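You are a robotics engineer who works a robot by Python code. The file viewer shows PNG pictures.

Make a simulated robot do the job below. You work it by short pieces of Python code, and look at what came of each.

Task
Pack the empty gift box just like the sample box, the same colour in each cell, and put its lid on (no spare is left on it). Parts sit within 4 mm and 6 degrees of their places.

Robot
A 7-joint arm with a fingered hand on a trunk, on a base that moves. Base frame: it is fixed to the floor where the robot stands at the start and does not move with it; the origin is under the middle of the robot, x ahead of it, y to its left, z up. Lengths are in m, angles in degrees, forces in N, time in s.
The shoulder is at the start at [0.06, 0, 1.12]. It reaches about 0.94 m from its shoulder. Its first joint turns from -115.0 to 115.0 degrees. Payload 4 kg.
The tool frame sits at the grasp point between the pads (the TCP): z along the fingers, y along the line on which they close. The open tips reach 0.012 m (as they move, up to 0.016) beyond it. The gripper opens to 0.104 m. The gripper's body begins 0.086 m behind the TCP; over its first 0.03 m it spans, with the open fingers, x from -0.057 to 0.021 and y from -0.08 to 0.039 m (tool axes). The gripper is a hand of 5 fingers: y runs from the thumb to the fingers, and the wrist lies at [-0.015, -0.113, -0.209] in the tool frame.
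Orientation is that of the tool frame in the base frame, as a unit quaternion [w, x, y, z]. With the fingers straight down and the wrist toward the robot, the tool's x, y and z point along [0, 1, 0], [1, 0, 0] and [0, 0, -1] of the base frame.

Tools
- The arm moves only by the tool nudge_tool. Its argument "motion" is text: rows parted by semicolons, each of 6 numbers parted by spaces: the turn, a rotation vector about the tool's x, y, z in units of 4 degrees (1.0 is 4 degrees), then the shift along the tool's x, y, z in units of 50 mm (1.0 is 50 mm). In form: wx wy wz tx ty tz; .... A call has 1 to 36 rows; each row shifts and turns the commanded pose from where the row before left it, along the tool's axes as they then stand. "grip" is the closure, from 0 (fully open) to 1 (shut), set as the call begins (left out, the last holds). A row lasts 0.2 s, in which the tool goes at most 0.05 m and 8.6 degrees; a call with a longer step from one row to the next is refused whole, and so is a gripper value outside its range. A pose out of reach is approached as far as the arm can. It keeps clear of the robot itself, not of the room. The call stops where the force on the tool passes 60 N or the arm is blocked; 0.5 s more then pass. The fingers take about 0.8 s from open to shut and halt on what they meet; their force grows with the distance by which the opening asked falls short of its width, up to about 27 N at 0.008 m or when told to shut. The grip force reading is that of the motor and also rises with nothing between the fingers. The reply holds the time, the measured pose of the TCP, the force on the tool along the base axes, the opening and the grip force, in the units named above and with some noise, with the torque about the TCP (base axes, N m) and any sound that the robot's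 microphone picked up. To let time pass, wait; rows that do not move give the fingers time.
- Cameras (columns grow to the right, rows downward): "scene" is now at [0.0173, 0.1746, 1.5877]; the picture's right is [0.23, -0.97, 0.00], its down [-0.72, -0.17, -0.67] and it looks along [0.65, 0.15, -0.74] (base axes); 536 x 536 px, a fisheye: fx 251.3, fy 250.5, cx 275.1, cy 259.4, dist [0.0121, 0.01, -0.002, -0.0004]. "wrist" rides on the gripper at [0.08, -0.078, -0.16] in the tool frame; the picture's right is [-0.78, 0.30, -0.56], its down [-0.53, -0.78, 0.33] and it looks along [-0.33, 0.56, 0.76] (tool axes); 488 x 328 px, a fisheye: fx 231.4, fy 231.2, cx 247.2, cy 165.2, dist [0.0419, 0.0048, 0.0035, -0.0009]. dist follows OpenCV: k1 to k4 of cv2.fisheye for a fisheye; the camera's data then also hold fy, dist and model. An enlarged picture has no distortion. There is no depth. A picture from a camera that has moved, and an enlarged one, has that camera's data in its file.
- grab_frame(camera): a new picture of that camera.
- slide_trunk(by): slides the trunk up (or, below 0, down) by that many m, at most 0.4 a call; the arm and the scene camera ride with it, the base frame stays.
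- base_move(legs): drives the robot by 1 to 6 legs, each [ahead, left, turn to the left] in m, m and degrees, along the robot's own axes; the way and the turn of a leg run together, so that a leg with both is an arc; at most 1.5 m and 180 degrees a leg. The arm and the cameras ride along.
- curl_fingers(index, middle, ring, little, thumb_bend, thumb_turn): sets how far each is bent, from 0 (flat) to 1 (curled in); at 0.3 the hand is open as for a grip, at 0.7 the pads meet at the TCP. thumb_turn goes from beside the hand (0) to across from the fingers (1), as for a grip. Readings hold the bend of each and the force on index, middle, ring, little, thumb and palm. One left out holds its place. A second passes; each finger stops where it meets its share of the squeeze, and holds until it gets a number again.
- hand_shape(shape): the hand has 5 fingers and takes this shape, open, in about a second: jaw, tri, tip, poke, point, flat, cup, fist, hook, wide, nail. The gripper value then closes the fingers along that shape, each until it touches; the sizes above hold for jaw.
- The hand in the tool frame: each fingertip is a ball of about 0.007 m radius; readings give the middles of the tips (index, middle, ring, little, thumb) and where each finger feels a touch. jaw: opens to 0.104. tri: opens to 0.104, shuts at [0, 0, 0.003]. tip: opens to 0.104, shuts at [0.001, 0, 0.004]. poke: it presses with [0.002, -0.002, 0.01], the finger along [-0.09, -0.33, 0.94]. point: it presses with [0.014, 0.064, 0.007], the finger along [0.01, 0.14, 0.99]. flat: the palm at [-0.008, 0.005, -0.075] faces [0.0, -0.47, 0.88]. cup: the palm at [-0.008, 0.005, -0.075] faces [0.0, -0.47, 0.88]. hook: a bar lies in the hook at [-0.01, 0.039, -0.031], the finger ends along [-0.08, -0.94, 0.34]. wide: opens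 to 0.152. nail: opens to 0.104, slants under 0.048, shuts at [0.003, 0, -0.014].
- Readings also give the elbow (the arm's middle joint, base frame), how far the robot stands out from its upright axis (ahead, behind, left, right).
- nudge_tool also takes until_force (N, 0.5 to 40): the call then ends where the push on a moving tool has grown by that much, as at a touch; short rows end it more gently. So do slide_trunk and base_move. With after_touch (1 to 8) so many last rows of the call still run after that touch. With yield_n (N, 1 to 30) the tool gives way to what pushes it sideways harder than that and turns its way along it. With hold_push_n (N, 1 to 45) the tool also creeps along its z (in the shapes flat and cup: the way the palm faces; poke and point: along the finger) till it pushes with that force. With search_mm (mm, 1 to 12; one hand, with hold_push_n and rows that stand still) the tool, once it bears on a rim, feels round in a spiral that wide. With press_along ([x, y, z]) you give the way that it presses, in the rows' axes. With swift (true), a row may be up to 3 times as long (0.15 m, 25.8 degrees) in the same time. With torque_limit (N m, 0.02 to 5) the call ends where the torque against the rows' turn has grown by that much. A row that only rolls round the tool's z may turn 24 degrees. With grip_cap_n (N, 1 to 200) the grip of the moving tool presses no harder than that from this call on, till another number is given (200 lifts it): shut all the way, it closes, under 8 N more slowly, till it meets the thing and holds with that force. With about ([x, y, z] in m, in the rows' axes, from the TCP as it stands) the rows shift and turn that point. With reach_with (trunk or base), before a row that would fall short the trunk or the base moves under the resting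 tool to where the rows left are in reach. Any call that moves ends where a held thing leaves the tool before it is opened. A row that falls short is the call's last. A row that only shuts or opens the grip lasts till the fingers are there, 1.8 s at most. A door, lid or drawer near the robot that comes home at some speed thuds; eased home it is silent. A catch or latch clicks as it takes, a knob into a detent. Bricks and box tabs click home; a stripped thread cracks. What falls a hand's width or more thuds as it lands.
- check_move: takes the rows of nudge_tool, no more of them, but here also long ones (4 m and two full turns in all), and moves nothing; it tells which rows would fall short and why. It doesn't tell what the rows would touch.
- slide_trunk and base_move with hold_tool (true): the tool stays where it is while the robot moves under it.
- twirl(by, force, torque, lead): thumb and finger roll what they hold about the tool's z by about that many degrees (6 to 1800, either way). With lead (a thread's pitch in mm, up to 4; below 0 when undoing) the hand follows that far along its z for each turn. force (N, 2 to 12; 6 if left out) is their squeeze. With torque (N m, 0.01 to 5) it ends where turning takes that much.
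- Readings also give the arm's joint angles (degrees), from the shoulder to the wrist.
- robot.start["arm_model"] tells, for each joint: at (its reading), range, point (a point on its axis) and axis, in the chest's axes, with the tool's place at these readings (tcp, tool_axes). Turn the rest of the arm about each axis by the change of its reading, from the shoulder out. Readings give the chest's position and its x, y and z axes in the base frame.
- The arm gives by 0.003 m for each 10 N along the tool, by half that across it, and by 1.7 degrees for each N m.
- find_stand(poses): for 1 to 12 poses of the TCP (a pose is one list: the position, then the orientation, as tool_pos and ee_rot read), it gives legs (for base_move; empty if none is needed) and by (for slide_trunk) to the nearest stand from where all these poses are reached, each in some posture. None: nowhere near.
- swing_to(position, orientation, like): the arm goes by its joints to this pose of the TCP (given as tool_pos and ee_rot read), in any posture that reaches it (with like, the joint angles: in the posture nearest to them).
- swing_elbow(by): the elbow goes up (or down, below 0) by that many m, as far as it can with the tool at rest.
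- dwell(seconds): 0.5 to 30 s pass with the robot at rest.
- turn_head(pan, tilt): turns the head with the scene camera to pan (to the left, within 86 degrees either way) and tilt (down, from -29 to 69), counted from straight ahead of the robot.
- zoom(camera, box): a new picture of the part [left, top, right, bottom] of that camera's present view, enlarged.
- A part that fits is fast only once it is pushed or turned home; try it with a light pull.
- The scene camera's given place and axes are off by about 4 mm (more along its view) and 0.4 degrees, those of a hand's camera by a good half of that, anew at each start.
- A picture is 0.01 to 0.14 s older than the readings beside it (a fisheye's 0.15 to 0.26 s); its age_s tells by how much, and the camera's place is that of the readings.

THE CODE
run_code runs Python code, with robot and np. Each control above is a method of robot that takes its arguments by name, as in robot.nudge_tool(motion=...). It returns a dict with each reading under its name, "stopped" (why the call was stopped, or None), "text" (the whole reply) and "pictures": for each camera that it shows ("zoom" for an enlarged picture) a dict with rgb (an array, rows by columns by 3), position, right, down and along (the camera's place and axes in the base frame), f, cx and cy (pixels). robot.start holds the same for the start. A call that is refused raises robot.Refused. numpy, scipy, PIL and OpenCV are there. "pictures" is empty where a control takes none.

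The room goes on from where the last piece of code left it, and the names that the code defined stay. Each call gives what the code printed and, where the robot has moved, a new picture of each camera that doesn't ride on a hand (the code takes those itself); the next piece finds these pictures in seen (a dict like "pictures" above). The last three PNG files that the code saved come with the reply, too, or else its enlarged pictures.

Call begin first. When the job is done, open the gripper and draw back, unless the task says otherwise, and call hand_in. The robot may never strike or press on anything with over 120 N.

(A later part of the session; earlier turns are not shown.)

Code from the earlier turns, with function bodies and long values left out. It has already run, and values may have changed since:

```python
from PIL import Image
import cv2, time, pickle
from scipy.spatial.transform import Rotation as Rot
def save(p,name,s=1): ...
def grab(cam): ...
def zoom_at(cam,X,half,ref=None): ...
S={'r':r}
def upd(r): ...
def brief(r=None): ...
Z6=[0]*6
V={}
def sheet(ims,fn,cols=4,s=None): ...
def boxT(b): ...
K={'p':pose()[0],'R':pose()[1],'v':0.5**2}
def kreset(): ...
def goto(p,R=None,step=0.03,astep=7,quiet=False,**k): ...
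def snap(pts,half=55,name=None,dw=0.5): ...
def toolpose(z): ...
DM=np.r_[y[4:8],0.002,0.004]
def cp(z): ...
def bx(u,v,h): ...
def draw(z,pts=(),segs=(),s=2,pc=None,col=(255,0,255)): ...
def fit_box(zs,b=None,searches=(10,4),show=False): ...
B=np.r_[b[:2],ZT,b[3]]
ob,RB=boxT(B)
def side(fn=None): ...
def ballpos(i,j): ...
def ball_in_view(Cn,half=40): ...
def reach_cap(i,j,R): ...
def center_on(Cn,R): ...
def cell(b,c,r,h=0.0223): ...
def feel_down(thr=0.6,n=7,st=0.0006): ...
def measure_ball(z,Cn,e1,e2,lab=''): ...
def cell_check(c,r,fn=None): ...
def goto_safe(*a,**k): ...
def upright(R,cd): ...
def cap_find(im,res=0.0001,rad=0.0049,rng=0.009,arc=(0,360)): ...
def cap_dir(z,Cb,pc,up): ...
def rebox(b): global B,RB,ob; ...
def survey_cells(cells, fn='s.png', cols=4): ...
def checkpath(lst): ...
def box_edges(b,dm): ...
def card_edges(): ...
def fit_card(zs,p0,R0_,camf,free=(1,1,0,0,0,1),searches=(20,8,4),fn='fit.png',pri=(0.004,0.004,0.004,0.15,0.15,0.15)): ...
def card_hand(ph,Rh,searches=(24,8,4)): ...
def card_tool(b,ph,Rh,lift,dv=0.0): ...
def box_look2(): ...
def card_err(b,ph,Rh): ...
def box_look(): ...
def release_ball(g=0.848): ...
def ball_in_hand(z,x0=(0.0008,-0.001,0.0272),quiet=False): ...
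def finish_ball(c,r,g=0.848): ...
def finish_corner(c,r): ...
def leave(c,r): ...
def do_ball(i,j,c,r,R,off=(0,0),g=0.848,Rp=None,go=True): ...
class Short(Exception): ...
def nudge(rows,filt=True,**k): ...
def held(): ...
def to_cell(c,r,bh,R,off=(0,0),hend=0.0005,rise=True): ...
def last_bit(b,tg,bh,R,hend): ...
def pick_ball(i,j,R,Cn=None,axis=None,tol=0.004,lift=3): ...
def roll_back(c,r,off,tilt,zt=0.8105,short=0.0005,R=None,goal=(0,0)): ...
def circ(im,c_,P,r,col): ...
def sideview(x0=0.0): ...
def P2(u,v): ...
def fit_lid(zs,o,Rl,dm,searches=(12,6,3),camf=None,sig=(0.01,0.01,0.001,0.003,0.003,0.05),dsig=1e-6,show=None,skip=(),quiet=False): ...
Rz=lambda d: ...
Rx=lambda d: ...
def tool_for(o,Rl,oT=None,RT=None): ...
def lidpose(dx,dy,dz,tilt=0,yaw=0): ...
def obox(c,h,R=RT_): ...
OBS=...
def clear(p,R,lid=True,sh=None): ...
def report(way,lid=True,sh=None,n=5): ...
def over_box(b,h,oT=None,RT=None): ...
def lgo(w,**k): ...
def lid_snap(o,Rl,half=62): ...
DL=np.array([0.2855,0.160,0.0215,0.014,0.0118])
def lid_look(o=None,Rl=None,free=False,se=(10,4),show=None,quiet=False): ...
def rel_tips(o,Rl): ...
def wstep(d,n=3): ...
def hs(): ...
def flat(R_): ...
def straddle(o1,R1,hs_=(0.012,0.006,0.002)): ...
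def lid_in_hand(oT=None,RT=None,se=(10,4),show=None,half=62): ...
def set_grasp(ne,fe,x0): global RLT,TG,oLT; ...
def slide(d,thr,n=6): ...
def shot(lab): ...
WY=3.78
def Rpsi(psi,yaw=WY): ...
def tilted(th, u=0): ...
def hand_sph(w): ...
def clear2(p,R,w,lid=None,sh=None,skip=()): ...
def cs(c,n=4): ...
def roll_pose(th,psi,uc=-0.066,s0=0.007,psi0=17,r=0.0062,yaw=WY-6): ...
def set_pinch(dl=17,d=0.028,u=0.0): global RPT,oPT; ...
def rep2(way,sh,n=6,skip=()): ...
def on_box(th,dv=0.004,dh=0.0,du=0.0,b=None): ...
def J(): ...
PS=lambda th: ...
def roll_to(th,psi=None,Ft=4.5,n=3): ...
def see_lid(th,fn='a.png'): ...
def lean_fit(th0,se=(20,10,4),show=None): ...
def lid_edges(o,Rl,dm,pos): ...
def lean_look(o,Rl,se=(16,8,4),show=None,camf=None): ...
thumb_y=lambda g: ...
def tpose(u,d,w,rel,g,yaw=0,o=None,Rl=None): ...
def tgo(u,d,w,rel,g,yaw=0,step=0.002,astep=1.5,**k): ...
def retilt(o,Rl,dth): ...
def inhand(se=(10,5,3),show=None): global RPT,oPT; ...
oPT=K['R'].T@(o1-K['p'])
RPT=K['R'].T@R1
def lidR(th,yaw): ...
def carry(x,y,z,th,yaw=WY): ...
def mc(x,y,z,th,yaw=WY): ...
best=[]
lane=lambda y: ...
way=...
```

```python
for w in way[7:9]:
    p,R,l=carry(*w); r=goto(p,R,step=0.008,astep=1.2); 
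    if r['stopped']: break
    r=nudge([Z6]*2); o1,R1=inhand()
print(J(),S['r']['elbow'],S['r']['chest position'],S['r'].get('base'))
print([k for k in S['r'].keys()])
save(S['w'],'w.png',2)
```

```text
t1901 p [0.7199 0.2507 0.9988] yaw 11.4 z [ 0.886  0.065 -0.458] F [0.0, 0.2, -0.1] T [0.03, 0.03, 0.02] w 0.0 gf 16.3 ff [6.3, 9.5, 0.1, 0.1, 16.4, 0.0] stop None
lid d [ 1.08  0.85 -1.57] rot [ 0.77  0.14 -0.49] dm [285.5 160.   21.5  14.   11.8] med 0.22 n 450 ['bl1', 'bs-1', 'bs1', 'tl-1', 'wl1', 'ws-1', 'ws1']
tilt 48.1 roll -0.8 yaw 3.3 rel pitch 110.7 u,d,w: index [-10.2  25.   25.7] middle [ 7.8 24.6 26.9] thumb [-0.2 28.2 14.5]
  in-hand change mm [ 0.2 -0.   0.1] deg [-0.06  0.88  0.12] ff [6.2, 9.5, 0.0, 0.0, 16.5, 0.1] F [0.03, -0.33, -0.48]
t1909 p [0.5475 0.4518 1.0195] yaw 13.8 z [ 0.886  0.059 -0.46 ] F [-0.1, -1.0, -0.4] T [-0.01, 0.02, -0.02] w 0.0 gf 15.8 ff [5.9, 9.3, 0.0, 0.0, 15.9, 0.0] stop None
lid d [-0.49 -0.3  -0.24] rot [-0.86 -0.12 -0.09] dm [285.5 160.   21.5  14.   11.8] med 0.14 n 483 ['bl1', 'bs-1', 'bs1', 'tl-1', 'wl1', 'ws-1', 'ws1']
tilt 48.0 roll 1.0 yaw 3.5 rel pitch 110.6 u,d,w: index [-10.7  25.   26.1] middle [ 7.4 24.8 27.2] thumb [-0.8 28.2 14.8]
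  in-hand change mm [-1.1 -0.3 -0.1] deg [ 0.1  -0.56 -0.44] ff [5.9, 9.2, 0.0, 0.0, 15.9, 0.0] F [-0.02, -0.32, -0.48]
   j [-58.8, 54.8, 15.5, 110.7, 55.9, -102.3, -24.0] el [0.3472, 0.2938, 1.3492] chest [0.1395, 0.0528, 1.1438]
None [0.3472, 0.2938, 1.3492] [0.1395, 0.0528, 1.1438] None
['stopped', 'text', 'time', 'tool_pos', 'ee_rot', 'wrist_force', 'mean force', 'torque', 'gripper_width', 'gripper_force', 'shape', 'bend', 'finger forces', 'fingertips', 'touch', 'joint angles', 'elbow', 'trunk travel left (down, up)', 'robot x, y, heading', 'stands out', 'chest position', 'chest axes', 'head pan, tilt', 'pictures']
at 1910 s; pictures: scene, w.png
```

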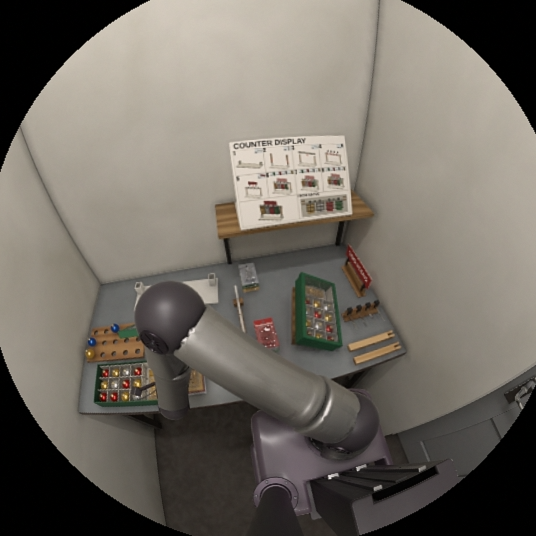

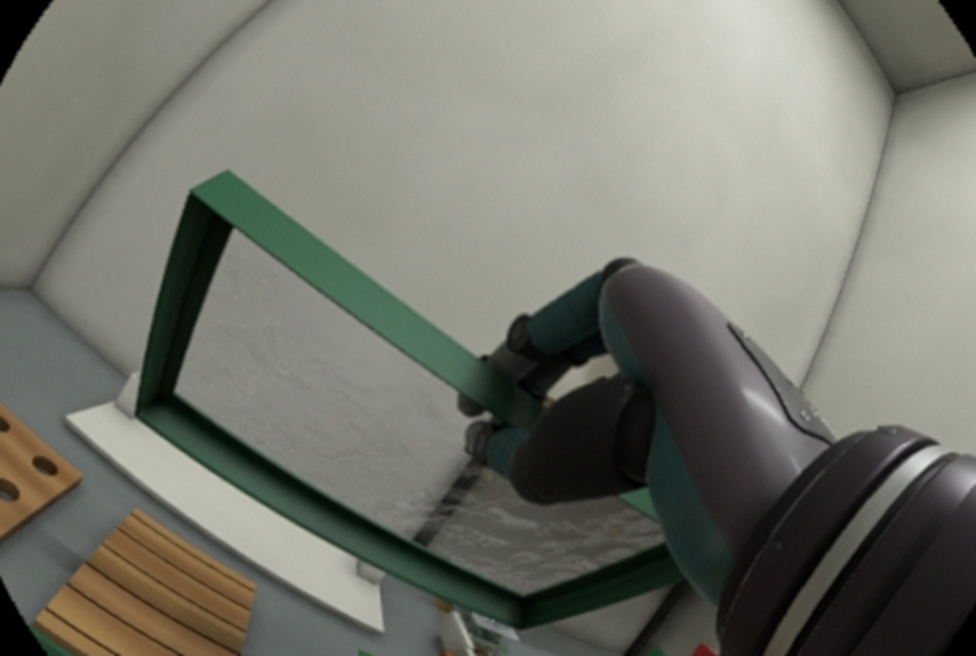

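```python
r=upd(robot.base_move(legs=[[-0.14,0.08,0]],hold_tool=True)); print(r['text'][:200]); J(); kreset(); brief(); print(r['robot x, y, heading'],r['trunk travel left (down, up)'])
o1,R1=inhand()
```

```text
time: 1913.8
tool_pos: [0.5516, 0.4513, 1.0206]
ee_rot: [0.37, 0.56, 0.646, 0.364]
wrist_force: [-0.2, -0.1, -0.6]
torque: [0.0, 0.02, -0.01]
gripper_width: 0.0
gripper_force: 15.7
shape: tri
bend: [0
   j [-44.1, 53.4, 4.1, 110.5, 38.7, -89.2, -16.7] el [0.259, 0.3282, 1.3562] chest [0.0006, 0.1333, 1.1444]
t1914 p [0.5516 0.4513 1.0206] yaw 13.4 z [ 0.885  0.056 -0.461] F [-0.2, -0.1, -0.6] T [0.0, 0.02, -0.01] w 0.0 gf 15.7 ff [5.2, 10.4, 0.0, 0.1, 16.1, 0.1] stop None
[-0.002, 0.1314, 0.2] [-0.725, 0.265]
lid d [ 0.55  1.05 -0.87] rot [ 0.99 -0.36 -0.29] dm [285.5 160.   21.5  14.   11.8] med 0.14 n 486 ['bl1', 'bs-1', 'bs1', 'tl-1', 'wl1', 'ws-1', 'ws1']
tilt 47.7 roll 0.0 yaw 3.0 rel pitch 110.2 u,d,w: index [-10.3  25.2  26.3] middle [ 7.  24.7 26.1] thumb [-0.2 28.2 15.2]
  in-hand change mm [1.2 0.  0.1] deg [0.39 0.89 0.44] ff [5.2, 10.3, 0.0, 0.0, 16.0, 0.0] F [-0.03, -0.05, -0.32]
at 1914 s; pictures: scene, 3581_zoom.png, 3582_zoom.png, 3583_zoom.png
```

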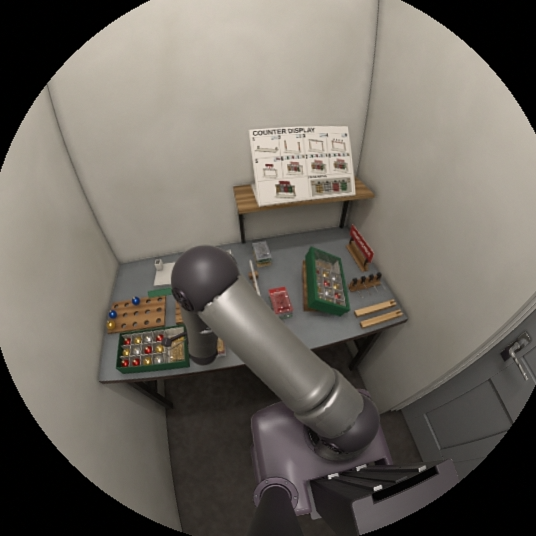

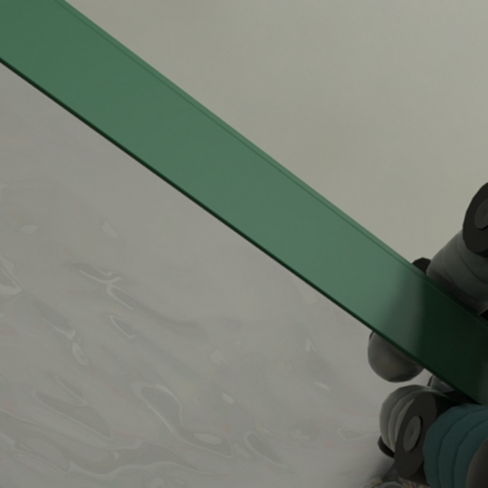

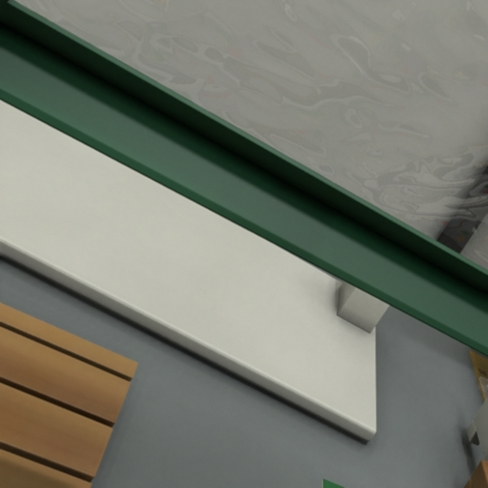

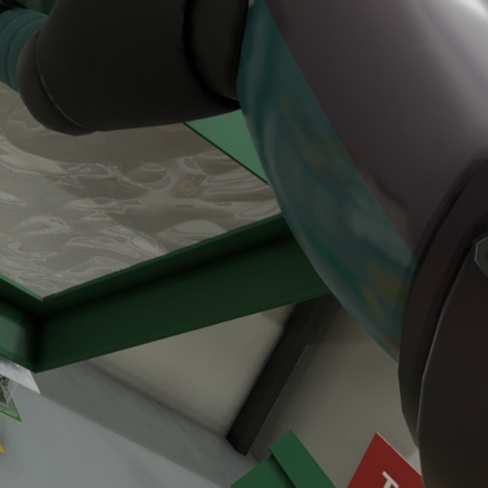

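```python
r=upd(robot.slide_trunk(by=-0.33,hold_tool=True)); print(r['stopped']); J(); kreset(); brief(); print(r['robot x, y, heading'],r['trunk travel left (down, up)'])
r=upd(robot.turn_head(pan=45,tilt=40)); o1,R1=inhand(); save(S['w'],'w.png',2)
pA=tool_for(*on_box(20,0.009,0.05),oPT,RPT); pB=tool_for(*on_box(20,0.009,0.0),oPT,RPT); print(pA[0],pB[0],pA[1][:,2])
checkpath([carry(0.42,0.665,1.02,45)[:2],pA,pB])
```

```text
None
   j [-43.0, 9.8, 5.3, 104.3, 54.8, -53.2, -53.9] el [0.1003, 0.1735, 1.1594] chest [0.0002, 0.1305, 0.8169]
t1920 p [0.5492 0.4515 1.0203] yaw 13.2 z [ 0.886  0.056 -0.46 ] F [-0.3, -0.1, 0.0] T [0.0, 0.0, -0.01] w 0.0 gf 16.1 ff [5.4, 10.0, 0.0, 0.0, 16.0, 0.0] stop None
[-0.002, 0.1314, 0.2] [-0.395, 0.595]
lid d [ 1.17  0.43 -0.16] rot [ 0.13  0.06 -0.36] dm [285.5 160.   21.5  14.   11.8] med 0.13 n 488 ['bl1', 'bs-1', 'bs1', 'tl-1', 'wl1', 'ws-1', 'ws1']
tilt 47.7 roll -0.1 yaw 2.5 rel pitch 110.2 u,d,w: index [-10.3  25.1  26.3] middle [ 7.  24.7 26.2] thumb [-0.1 28.2 15.2]
  in-hand change mm [ 0. -0. -0.] deg [-0.    0.42 -0.15] ff [5.4, 9.9, 0.1, 0.0, 16.0, 0.0] F [0.34, 0.11, -0.38]
[0.4091 0.6659 0.9106] [0.4091 0.6659 0.8606] [0.9972 0.0748 0.0042]
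7 every row is in reach
fingertips at the last pose, as now bent (base frame): [[0.413, 0.674, 0.866], [0.412, 0.657, 0.865], [0.347, 0.634, 0.857], [0.341, 0.622, 0.857], [0.412, 0.664, 0.853]]
at 1922 s; pictures: scene, w.png
```

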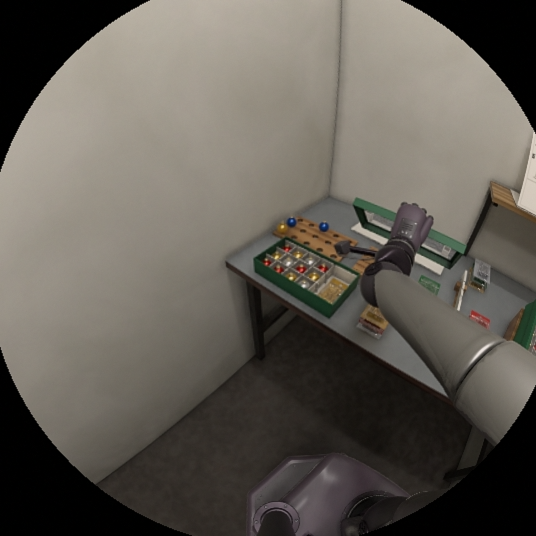

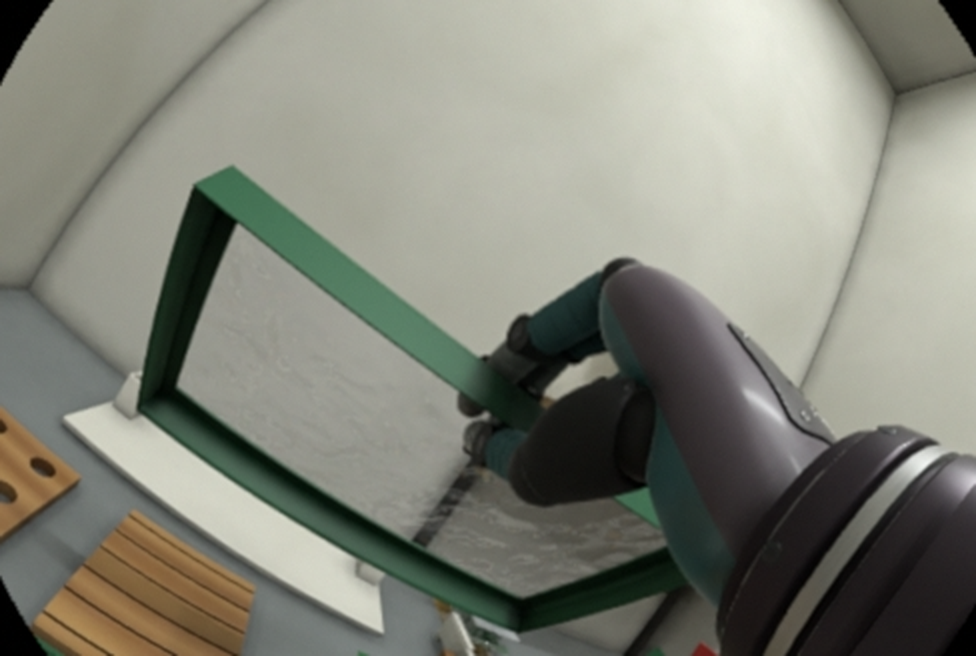

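```python
def setbox():
    o_,Rb=boxT(B); OBS['box']=(o_+[0,0,DM[2]/2],np.array(DM[:3])/2,Rb)
setbox()
sc=grab('scene'); z=zoom_at('scene',bx(0,0,0.04),62,sc); 
im=draw(z,[],[(e[0],e[1]) for e in box_edges(B,DM).values()],s=2,pc=z); Image.fromarray(im).save('z1.png')
p,R=tool_for(*on_box(35,0.009,0.085),oPT,RPT); print(p,cs(clear2(p,R,0.005,(p+R@oPT,R@RPT))[0],4))
checkpath([carry(0.45,0.62,1.02,45)[:2],(p,R)])
```

```text
[0.4241 0.6668 0.9746] [('box', 61), ('table', 118), ('rail', 303), ('red', 362)]
4 every row is in reach
fingertips at the last pose, as now bent (base frame): [[0.429, 0.675, 0.978], [0.428, 0.658, 0.978], [0.363, 0.635, 0.988], [0.358, 0.623, 0.99], [0.425, 0.665, 0.967]]
at 1922 s; pictures: scene, z1.png
```

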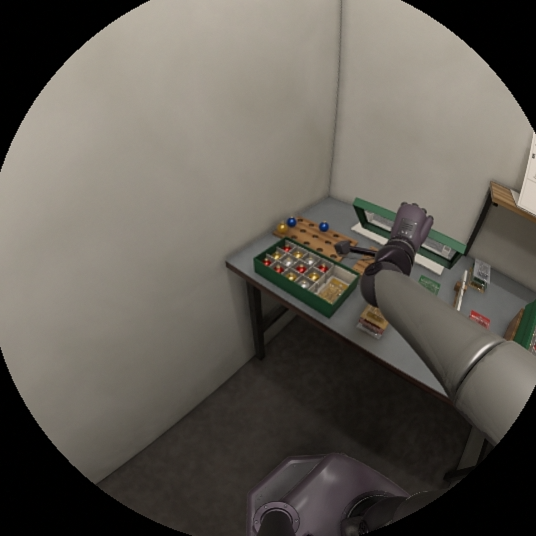

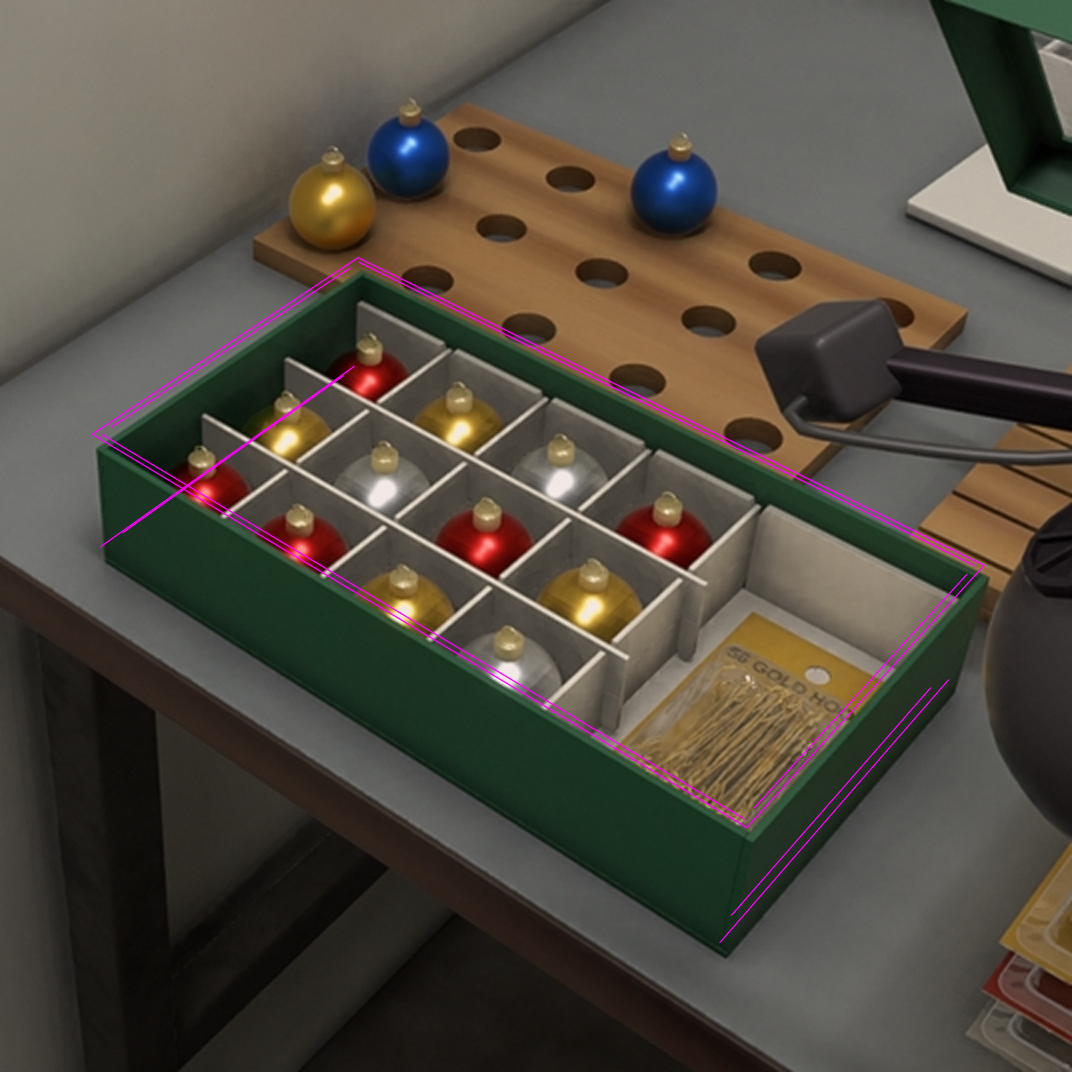

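```python
V['ref_scene']=[z]+[zoom_at('scene',bx(u,0,0.04),44,sc) for u in(-0.07,0.07)]
r=goto(*carry(0.45,0.62,1.02,45)[:2],step=0.008,astep=1.2)
r=goto(p,R,step=0.006,astep=1.0); r=nudge([Z6]*2); o1,R1=inhand(); J()
w=S['w']; im=draw(w,[],[(e[0],e[1]) for e in box_edges(B,DM).values()],s=2); Image.fromarray(im).save('w.png')
```

```text
t1928 p [0.4494 0.6198 1.0199] yaw 15.9 z [ 0.903  0.078 -0.422] F [-0.5, 0.4, -0.4] T [0.01, 0.02, -0.01] w 0.0 gf 15.9 ff [6.9, 7.4, 0.0, 0.0, 15.0, 0.0] stop None
t1931 p [0.4252 0.6675 0.9738] yaw 23.6 z [ 0.965  0.077 -0.252] F [0.1, 0.7, 0.5] T [0.02, 0.03, 0.05] w 0.0013 gf 16.1 ff [7.9, 8.3, 0.1, 0.1, 16.8, 0.0] stop None
lid d [ 1.87 -2.41 -0.62] rot [-2.92  0.43  1.5 ] dm [285.5 160.   21.5  14.   11.8] med 0.17 n 468 ['bl1', 'bs-1', 'bs1', 'tl-1', 'wl1', 'ws-1', 'ws1']
tilt 35.6 roll 2.9 yaw 5.0 rel pitch 111.0 u,d,w: index [-11.3  26.2  26.1] middle [ 7.6 24.6 26.7] thumb [-0.8 29.2 15.1]
  in-hand change mm [-2.8 -0.3 -0.4] deg [-0.71 -3.18 -0.54] ff [6.7, 7.9, 0.0, 0.0, 15.4, 0.0] F [0.19, -0.23, -0.31]
   j [-66.2, 37.1, 12.2, 83.9, 53.7, -87.2, -60.7] el [0.1445, 0.3241, 1.0942] chest [-0.0003, 0.1315, 0.8159]
at 1932 s; pictures: scene, w.png
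```

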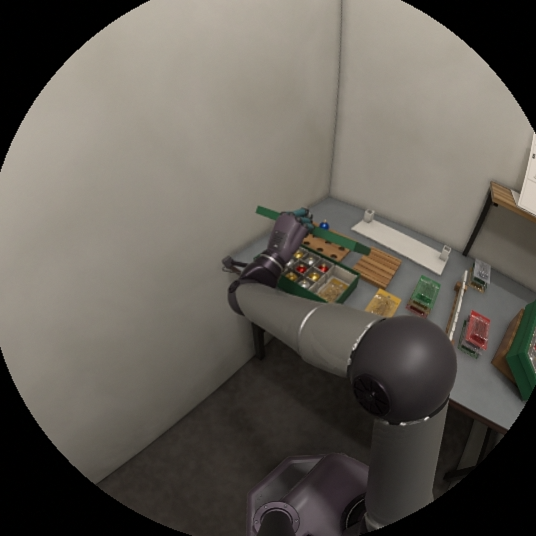

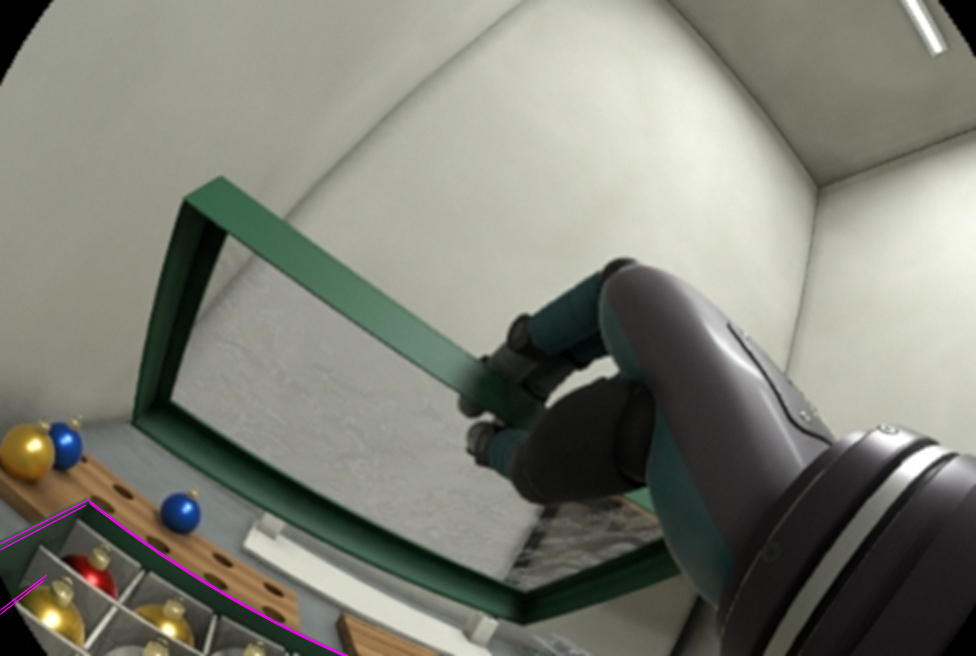

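```python
p,R=tool_for(*on_box(26,0.012,0.05),oPT,RPT); print(p,cs(clear2(p,R,0.005,(p+R@oPT,R@RPT))[0],4))
r=goto(p,R,step=0.004,astep=0.8); r=nudge([Z6]*2); o1,R1=inhand(); J()
w=S['w']; im=draw(w,[],[(e[0],e[1]) for e in box_edges(B,DM).values()],s=2); Image.fromarray(im).save('w.png')
zs=snap([bx(-0.125,0.06,0.056),bx(-0.125,-0.02,0.056),bx(-0.03,0.07,0.056),bx(0.11,0.07,0.056)],45)
S['nofloor']=True
b=fit_box(zs,searches=(14,6,3),show=True)
```

```text
[0.4167 0.6675 0.921 ] [('box', 25), ('table', 81), ('rail', 298), ('red', 359)]
t1935 p [0.4156 0.6675 0.9214] yaw 25.8 z [ 0.995  0.061 -0.084] F [-0.5, -0.2, 0.2] T [-0.03, 0.05, 0.03] w 0.0004 gf 15.5 ff [6.1, 9.1, 0.0, 0.0, 15.7, 0.0] stop None
lid d [ 0.42  0.06 -0.29] rot [-0.47 -0.47 -0.35] dm [285.5 160.   21.5  14.   11.8] med 0.17 n 476 ['bl1', 'bs-1', 'bs1', 'tl-1', 'wl1', 'ws-1', 'ws1']
tilt 25.5 roll 0.5 yaw 3.0 rel pitch 110.6 u,d,w: index [-10.2  26.2  26.8] middle [ 5.3 24.6 25.9] thumb [ 0.1 29.1 14.5]
  in-hand change mm [ 0.5 -0.3 -0. ] deg [ 0.4  -0.31 -0.49] ff [5.5, 10.1, 0.0, 0.1, 16.4, 0.0] F [0.53, -0.23, -0.35]
   j [-68.8, 47.0, 8.7, 83.9, 48.1, -100.4, -50.7] el [0.1524, 0.369, 1.0561] chest [-0.0003, 0.1316, 0.8159]
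box d [0.1  1.1  0.33] yaw 3.52 med 0.22 n 195 ['il-1', 'ol1', 'os-1']
at 1937 s; pictures: scene, w.png, box.png
```

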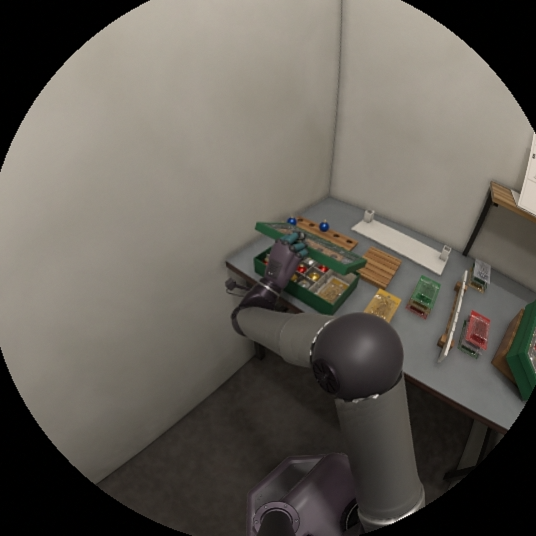

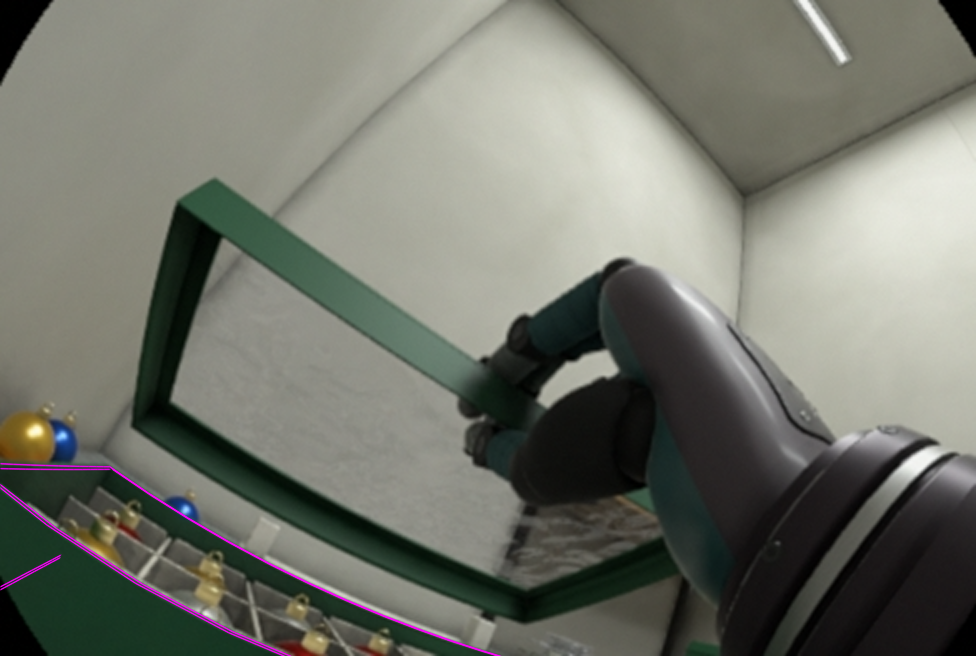

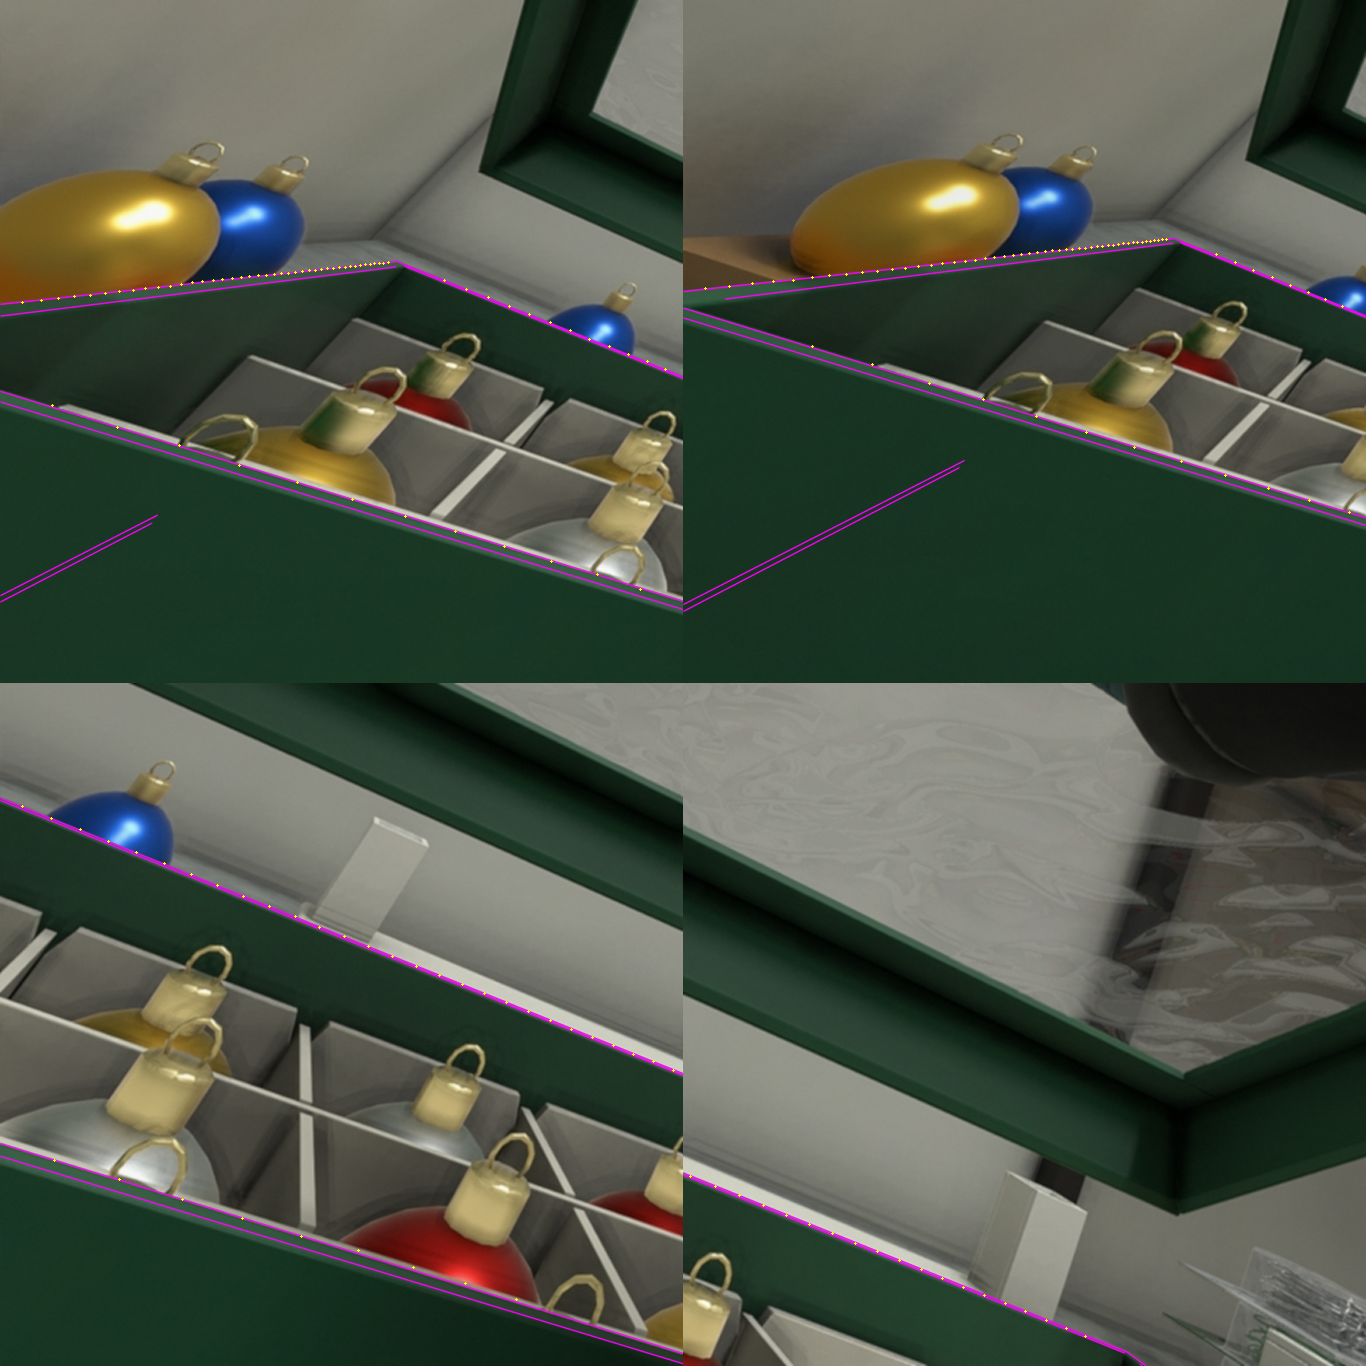

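```python
rebox(b); setbox()
def rel_lb(o1,R1,b):
    o_,Rb=boxT(b); q=lambda *x:((o1+R1@np.array(x))-o_)@Rb-[0,0,DM[2]]
    Rr=Rb.T@R1; th=np.degrees(np.arctan2(-Rr[2,1],Rr[2,2]))
    fl,fr=q(-DL[0]/2,DL[1]/2-0.002,0),q(DL[0]/2,DL[1]/2-0.002,0); nl,nr=q(-DL[0]/2,-DL[1]/2+0.002,0),q(DL[0]/2,-DL[1]/2+0.002,0)
    rim=[((o_+Rb@np.array([s*DM[0]/2,DM[1]/2,DM[2]]))-o1)@R1 for s in(-1,1)]
    print('REL tilt %.1f roll %.2f yaw %.2f | u far %.2f u near %.2f | far skirt gap L,R %.1f %.1f, height %.1f %.1f | rim under plate %.1f %.1f, dv %.1f %.1f | near skirt gap %.1f %.1f height %.1f %.1f'%(th,np.degrees(Rr[2,0]),np.degrees(np.arctan2(Rr[1,0],Rr[0,0])),(fl[0]+fr[0])*500,(nl[0]+nr[0])*500,(fl[1]-DM[1]/2)*1e3,(fr[1]-DM[1]/2)*1e3,fl[2]*1e3,fr[2]*1e3,*[(0.0195-x[2])*1e3 for x in rim],*[(DL[1]/2-0.002-x[1])*1e3 for x in rim],(-DM[1]/2-nl[1])*1e3,(-DM[1]/2-nr[1])*1e3,nl[2]*1e3,nr[2]*1e3))
def relook(se=(10,5,3),show=True,dw=0.5):
    global oPT,RPT
    o,Rl=K['p']+K['R']@oPT,K['R']@RPT; f=lambda *x:o+Rl@np.array(x)
    zs=snap([f(-0.125,-0.06,0.01),f(-0.05,-0.07,0.01),bx(-0.135,0.05,0.066),bx(-0.03,0.07,0.066),bx(0.125,0.07,0.066),f(0.13,0.02,0.01)],50,dw=dw); S['lz']=zs
    o1,R1,_=fit_lid(zs,o,Rl,DL,sig=(0.01,0.01,0.01,0.08,0.08,0.08),searches=se,quiet=True)
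    b=fit_box(zs,searches=se)
    K['p'],K['R']=[a.copy() for a in toolpose(zs[0])]; K['v']=0.1
    a,c=K['R'].T@(o1-K['p']),K['R'].T@R1
    print('  in-hand change mm',((a-oPT)*1000).round(1),'deg',np.degrees(Rot.from_matrix(RPT.T@c).as_rotvec()).round(2),'ff',S['r']['finger forces'],'F',S['r'].get('mean force'))
    oPT,RPT=a,c; rel_lb(o1,R1,b); S['rel']=(o1,R1,b)
    if show:
        ims=[]
        for z in (zs[2],zs[4]):
            ims.append(cv2.resize(z['rgb'],None,fx=1.4,fy=1.4,interpolation=cv2.INTER_CUBIC))
        for z in (zs[2],zs[4]):
            ims.append(draw(z,[],[(e[0],e[1]) for e in lid_edges(o1,R1,DL,cp(z)['position']).values()]+[(e[0],e[1]) for k,e in box_edges(b,DM).items() if k[0]=='o'],s=1.4))
        sheet(ims,'rel.png',cols=2)
    return o1,R1,b
def golid(th,dv,dh,du=0,b=None,step=0.002,astep=0.6,roll=0,**k):
    o,Rl=on_box(th,dv,dh,du,b); p,R=tool_for(o,Rl,oPT,RPT); c=clear2(p,R,0.005)[0]; print('hand clearance',cs(c,2))
    assert min(c.values())>0.003
    return goto(p,R,step=step,astep=astep,quiet=True,**k)
golid(33,0.019,0.05,step=0.003); golid(33,0.019,0.036); o1,R1,b=relook(); J()
```

```text
hand clearance [('box', 76), ('table', 113)]
hand clearance [('box', 62), ('table', 101)]
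box d [ 0.01 -0.21  0.15] yaw 3.3 med 0.16 n 147 ['il-1', 'ol1', 'os-1', 'os1']
  in-hand change mm [1.1 0.4 0.2] deg [0.09 2.72 0.1 ] ff [5.8, 8.7, 0.1, 0.0, 15.2, 0.1] F [-0.08, 0.2, -0.11]
REL tilt 33.1 roll -2.33 yaw -1.13 | u far -2.61 u near -1.71 | far skirt gap L,R 6.9 1.3, height 13.9 2.2 | rim under plate 34.6 22.1, dv -1.8 -0.2 | near skirt gap -30.0 -24.4 height 99.0 87.4
   j [-66.5, 44.6, 11.6, 83.6, 52.1, -94.2, -52.1] el [0.1562, 0.3577, 1.0641] chest [-0.0003, 0.1316, 0.8159]
at 1943 s; pictures: scene, rel.png
```

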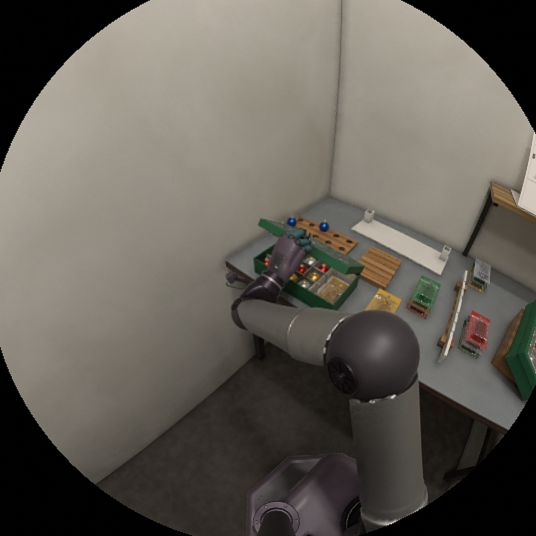

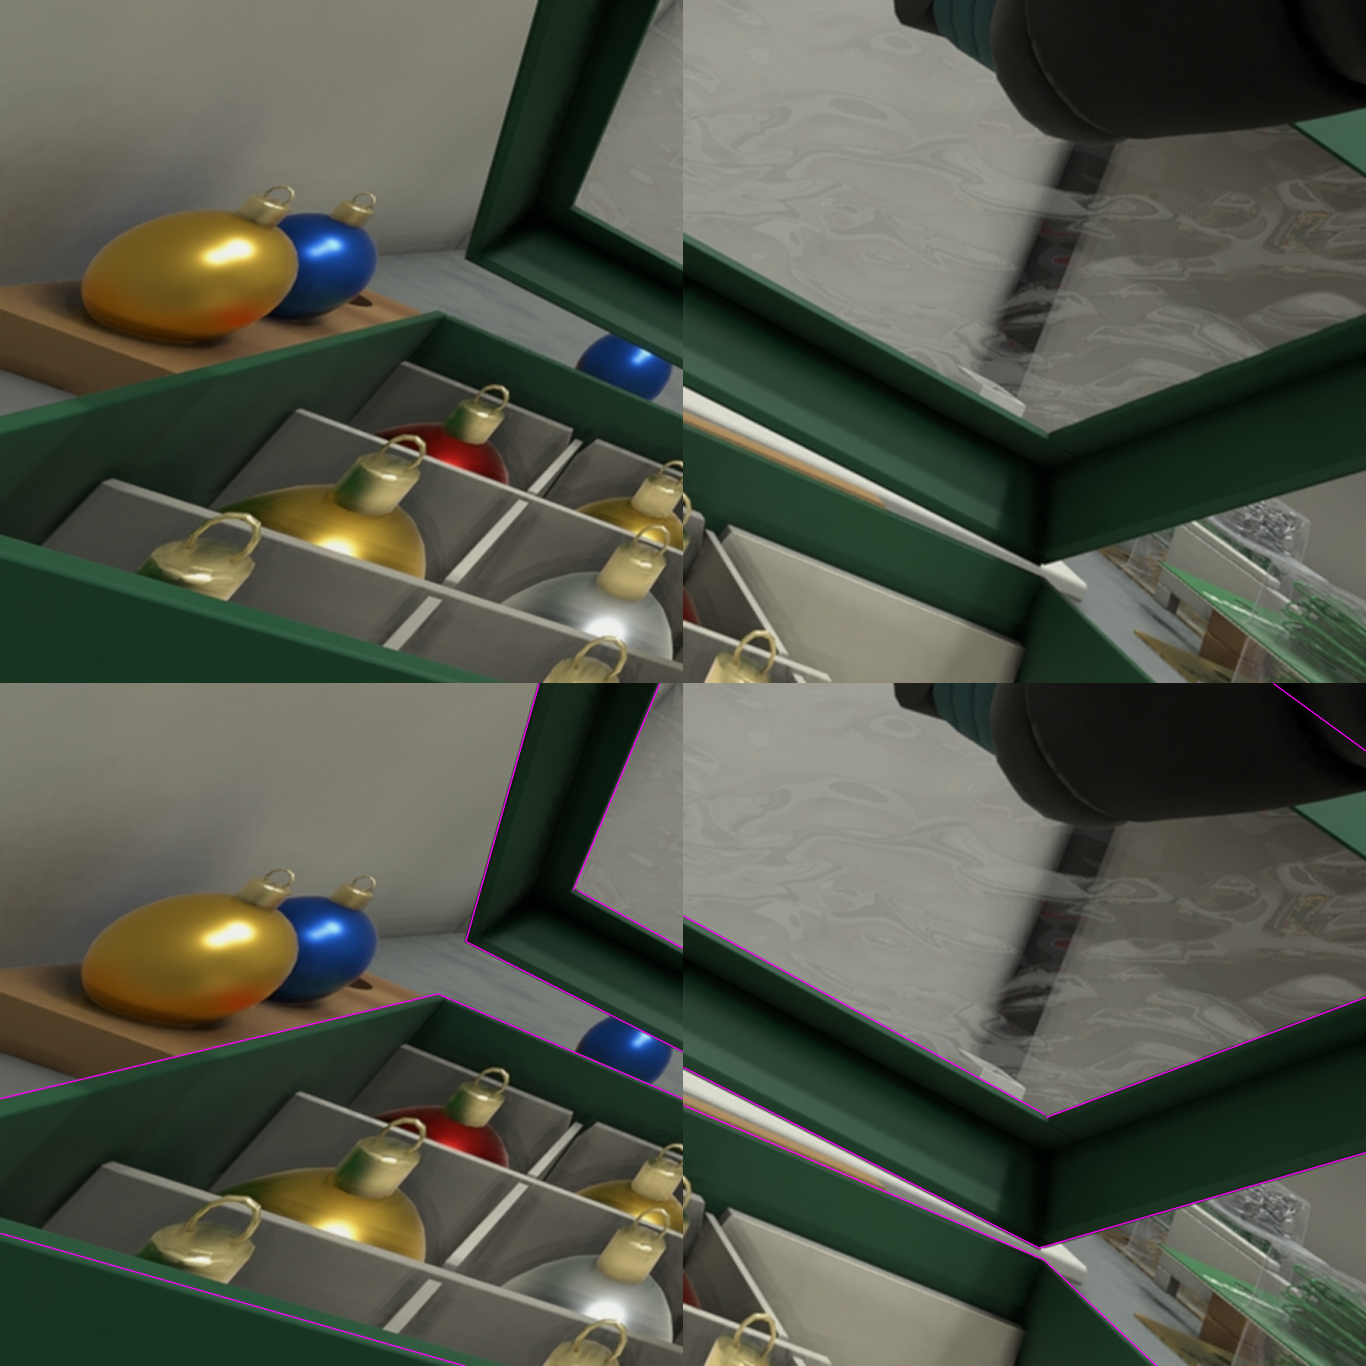

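```python
rebox(0.5*(b+B)); setbox()
golid(33,0.021,0.037,b=b); o1,R1,b=relook(show=False)
golid(33,0.021,0.035,b=b); o1,R1,b=relook()
```

```text
hand clearance [('box', 62), ('table', 101)]
box d [0.59 0.19 0.8 ] yaw 3.19 med 0.31 n 136 ['il-1', 'ol1', 'os-1', 'os1']
  in-hand change mm [0. 0. 0.] deg [-0.    0.02  0.02] ff [5.8, 8.7, 0.0, 0.0, 15.3, 0.0] F [0.35, 0.41, -0.37]
REL tilt 33.1 roll 0.05 yaw -0.22 | u far 2.40 u near 1.82 | far skirt gap L,R 5.8 4.7, height 8.1 8.4 | rim under plate 29.4 29.1, dv 0.4 -0.6 | near skirt gap -28.9 -27.8 height 93.2 93.5
hand clearance [('box', 61), ('table', 100)]
box d [ 0.65 -0.13 -0.09] yaw 3.23 med 0.22 n 143 ['il-1', 'ol1', 'os-1', 'os1']
  in-hand change mm [ 0.   0.  -0.1] deg [-0.05 -2.07  0.07] ff [5.8, 10.2, 0.0, 0.0, 16.6, 0.0] F [0.05, 0.22, -0.52]
REL tilt 32.8 roll 1.51 yaw 1.48 | u far -2.16 u near -1.01 | far skirt gap L,R 3.1 10.5, height 2.5 10.1 | rim under plate 23.5 33.6, dv 1.3 3.4 | near skirt gap -25.9 -33.3 height 87.1 94.6
at 1946 s; pictures: scene, rel.png
```

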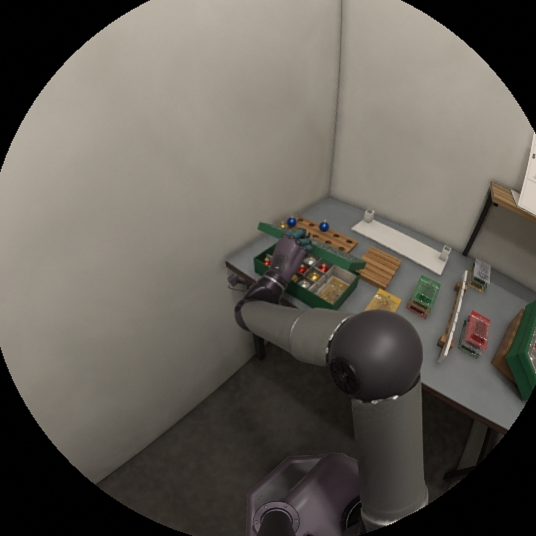

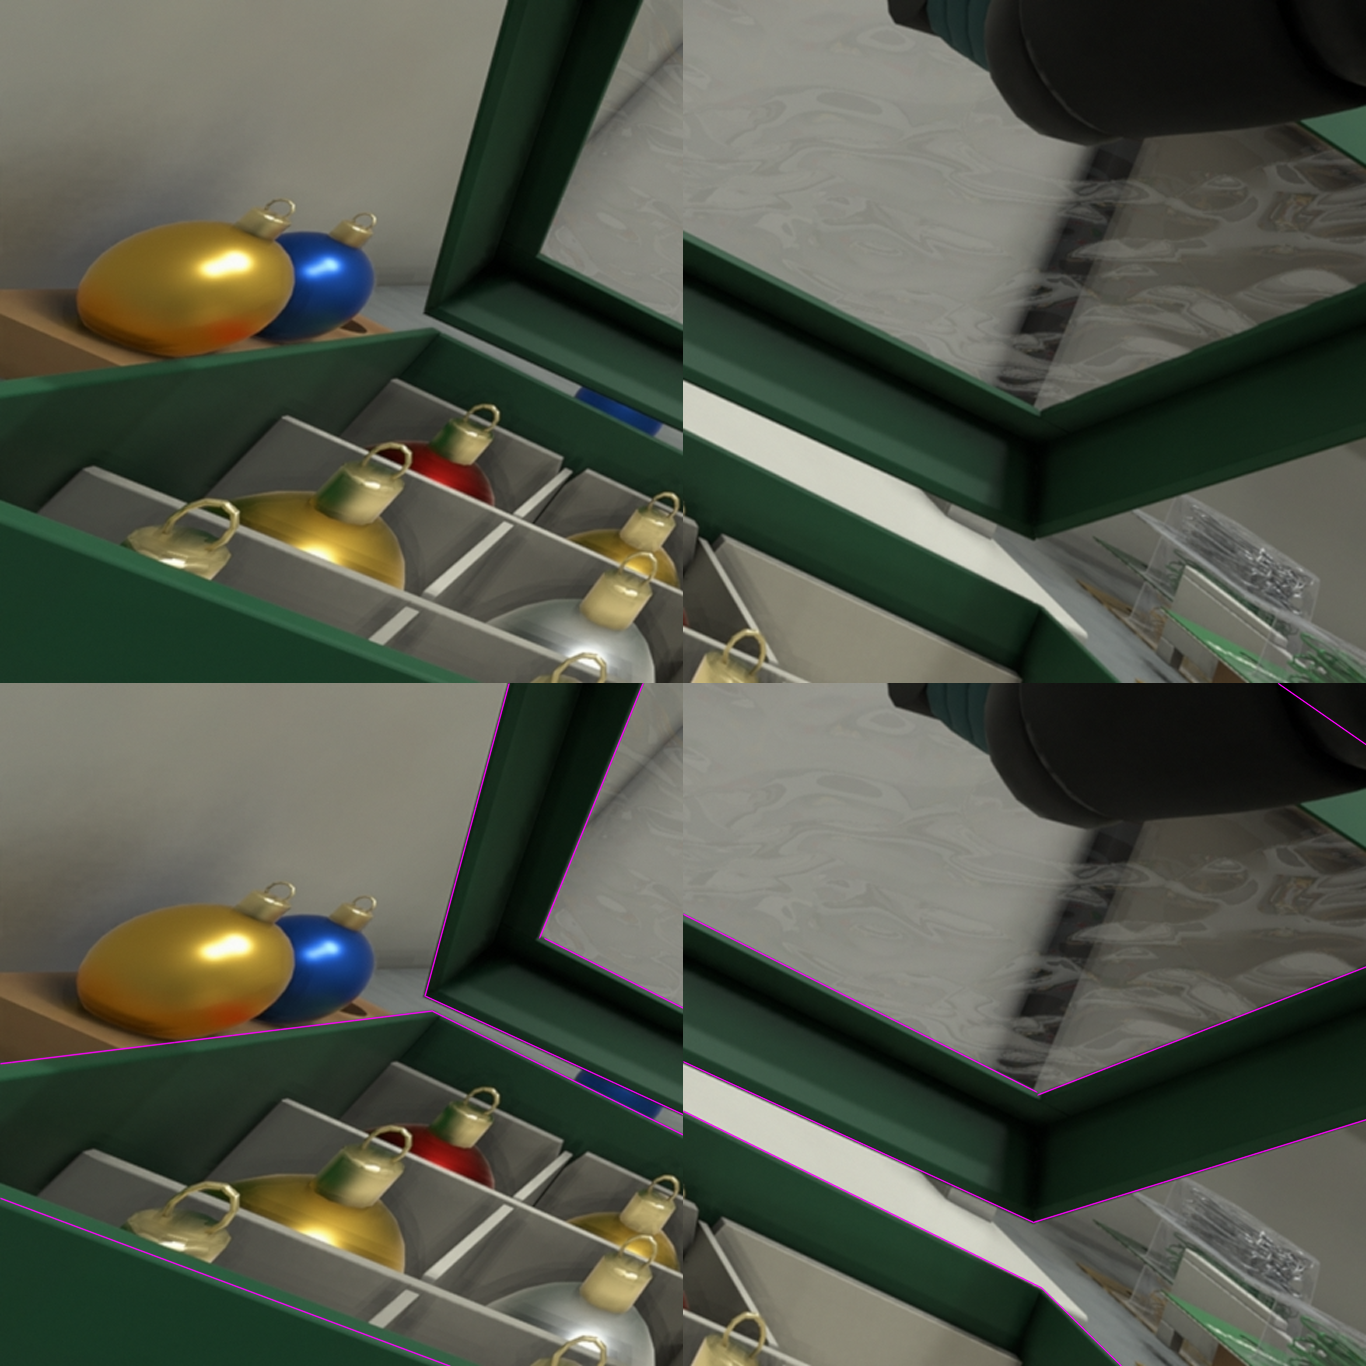

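```python
def bstep(du=0,dv=0,dh=0,step=0.0015):
    d=RB@np.array([du,dv,dh])*1e-3; return goto(K['p']+d,step=step,quiet=True)
bstep(1.0,1.5,-10); o1,R1,b=relook()
```

```text
box d [-0.21 -1.08 -0.36] yaw 3.35 med 0.19 n 123 ['il-1', 'ol1', 'os-1', 'os1']
  in-hand change mm [1.1 0.3 0.1] deg [0.04 2.84 1.08] ff [5.6, 8.8, 0.1, 0.0, 14.9, 0.1] F [-0.18, 0.09, -0.74]
REL tilt 32.9 roll -1.42 yaw 0.80 | u far -2.91 u near 1.02 | far skirt gap L,R 6.6 10.6, height -0.2 -7.2 | rim under plate 22.9 19.2, dv 5.8 12.8 | near skirt gap -29.5 -33.4 height 84.5 77.4
at 1948 s; pictures: scene, rel.png
```

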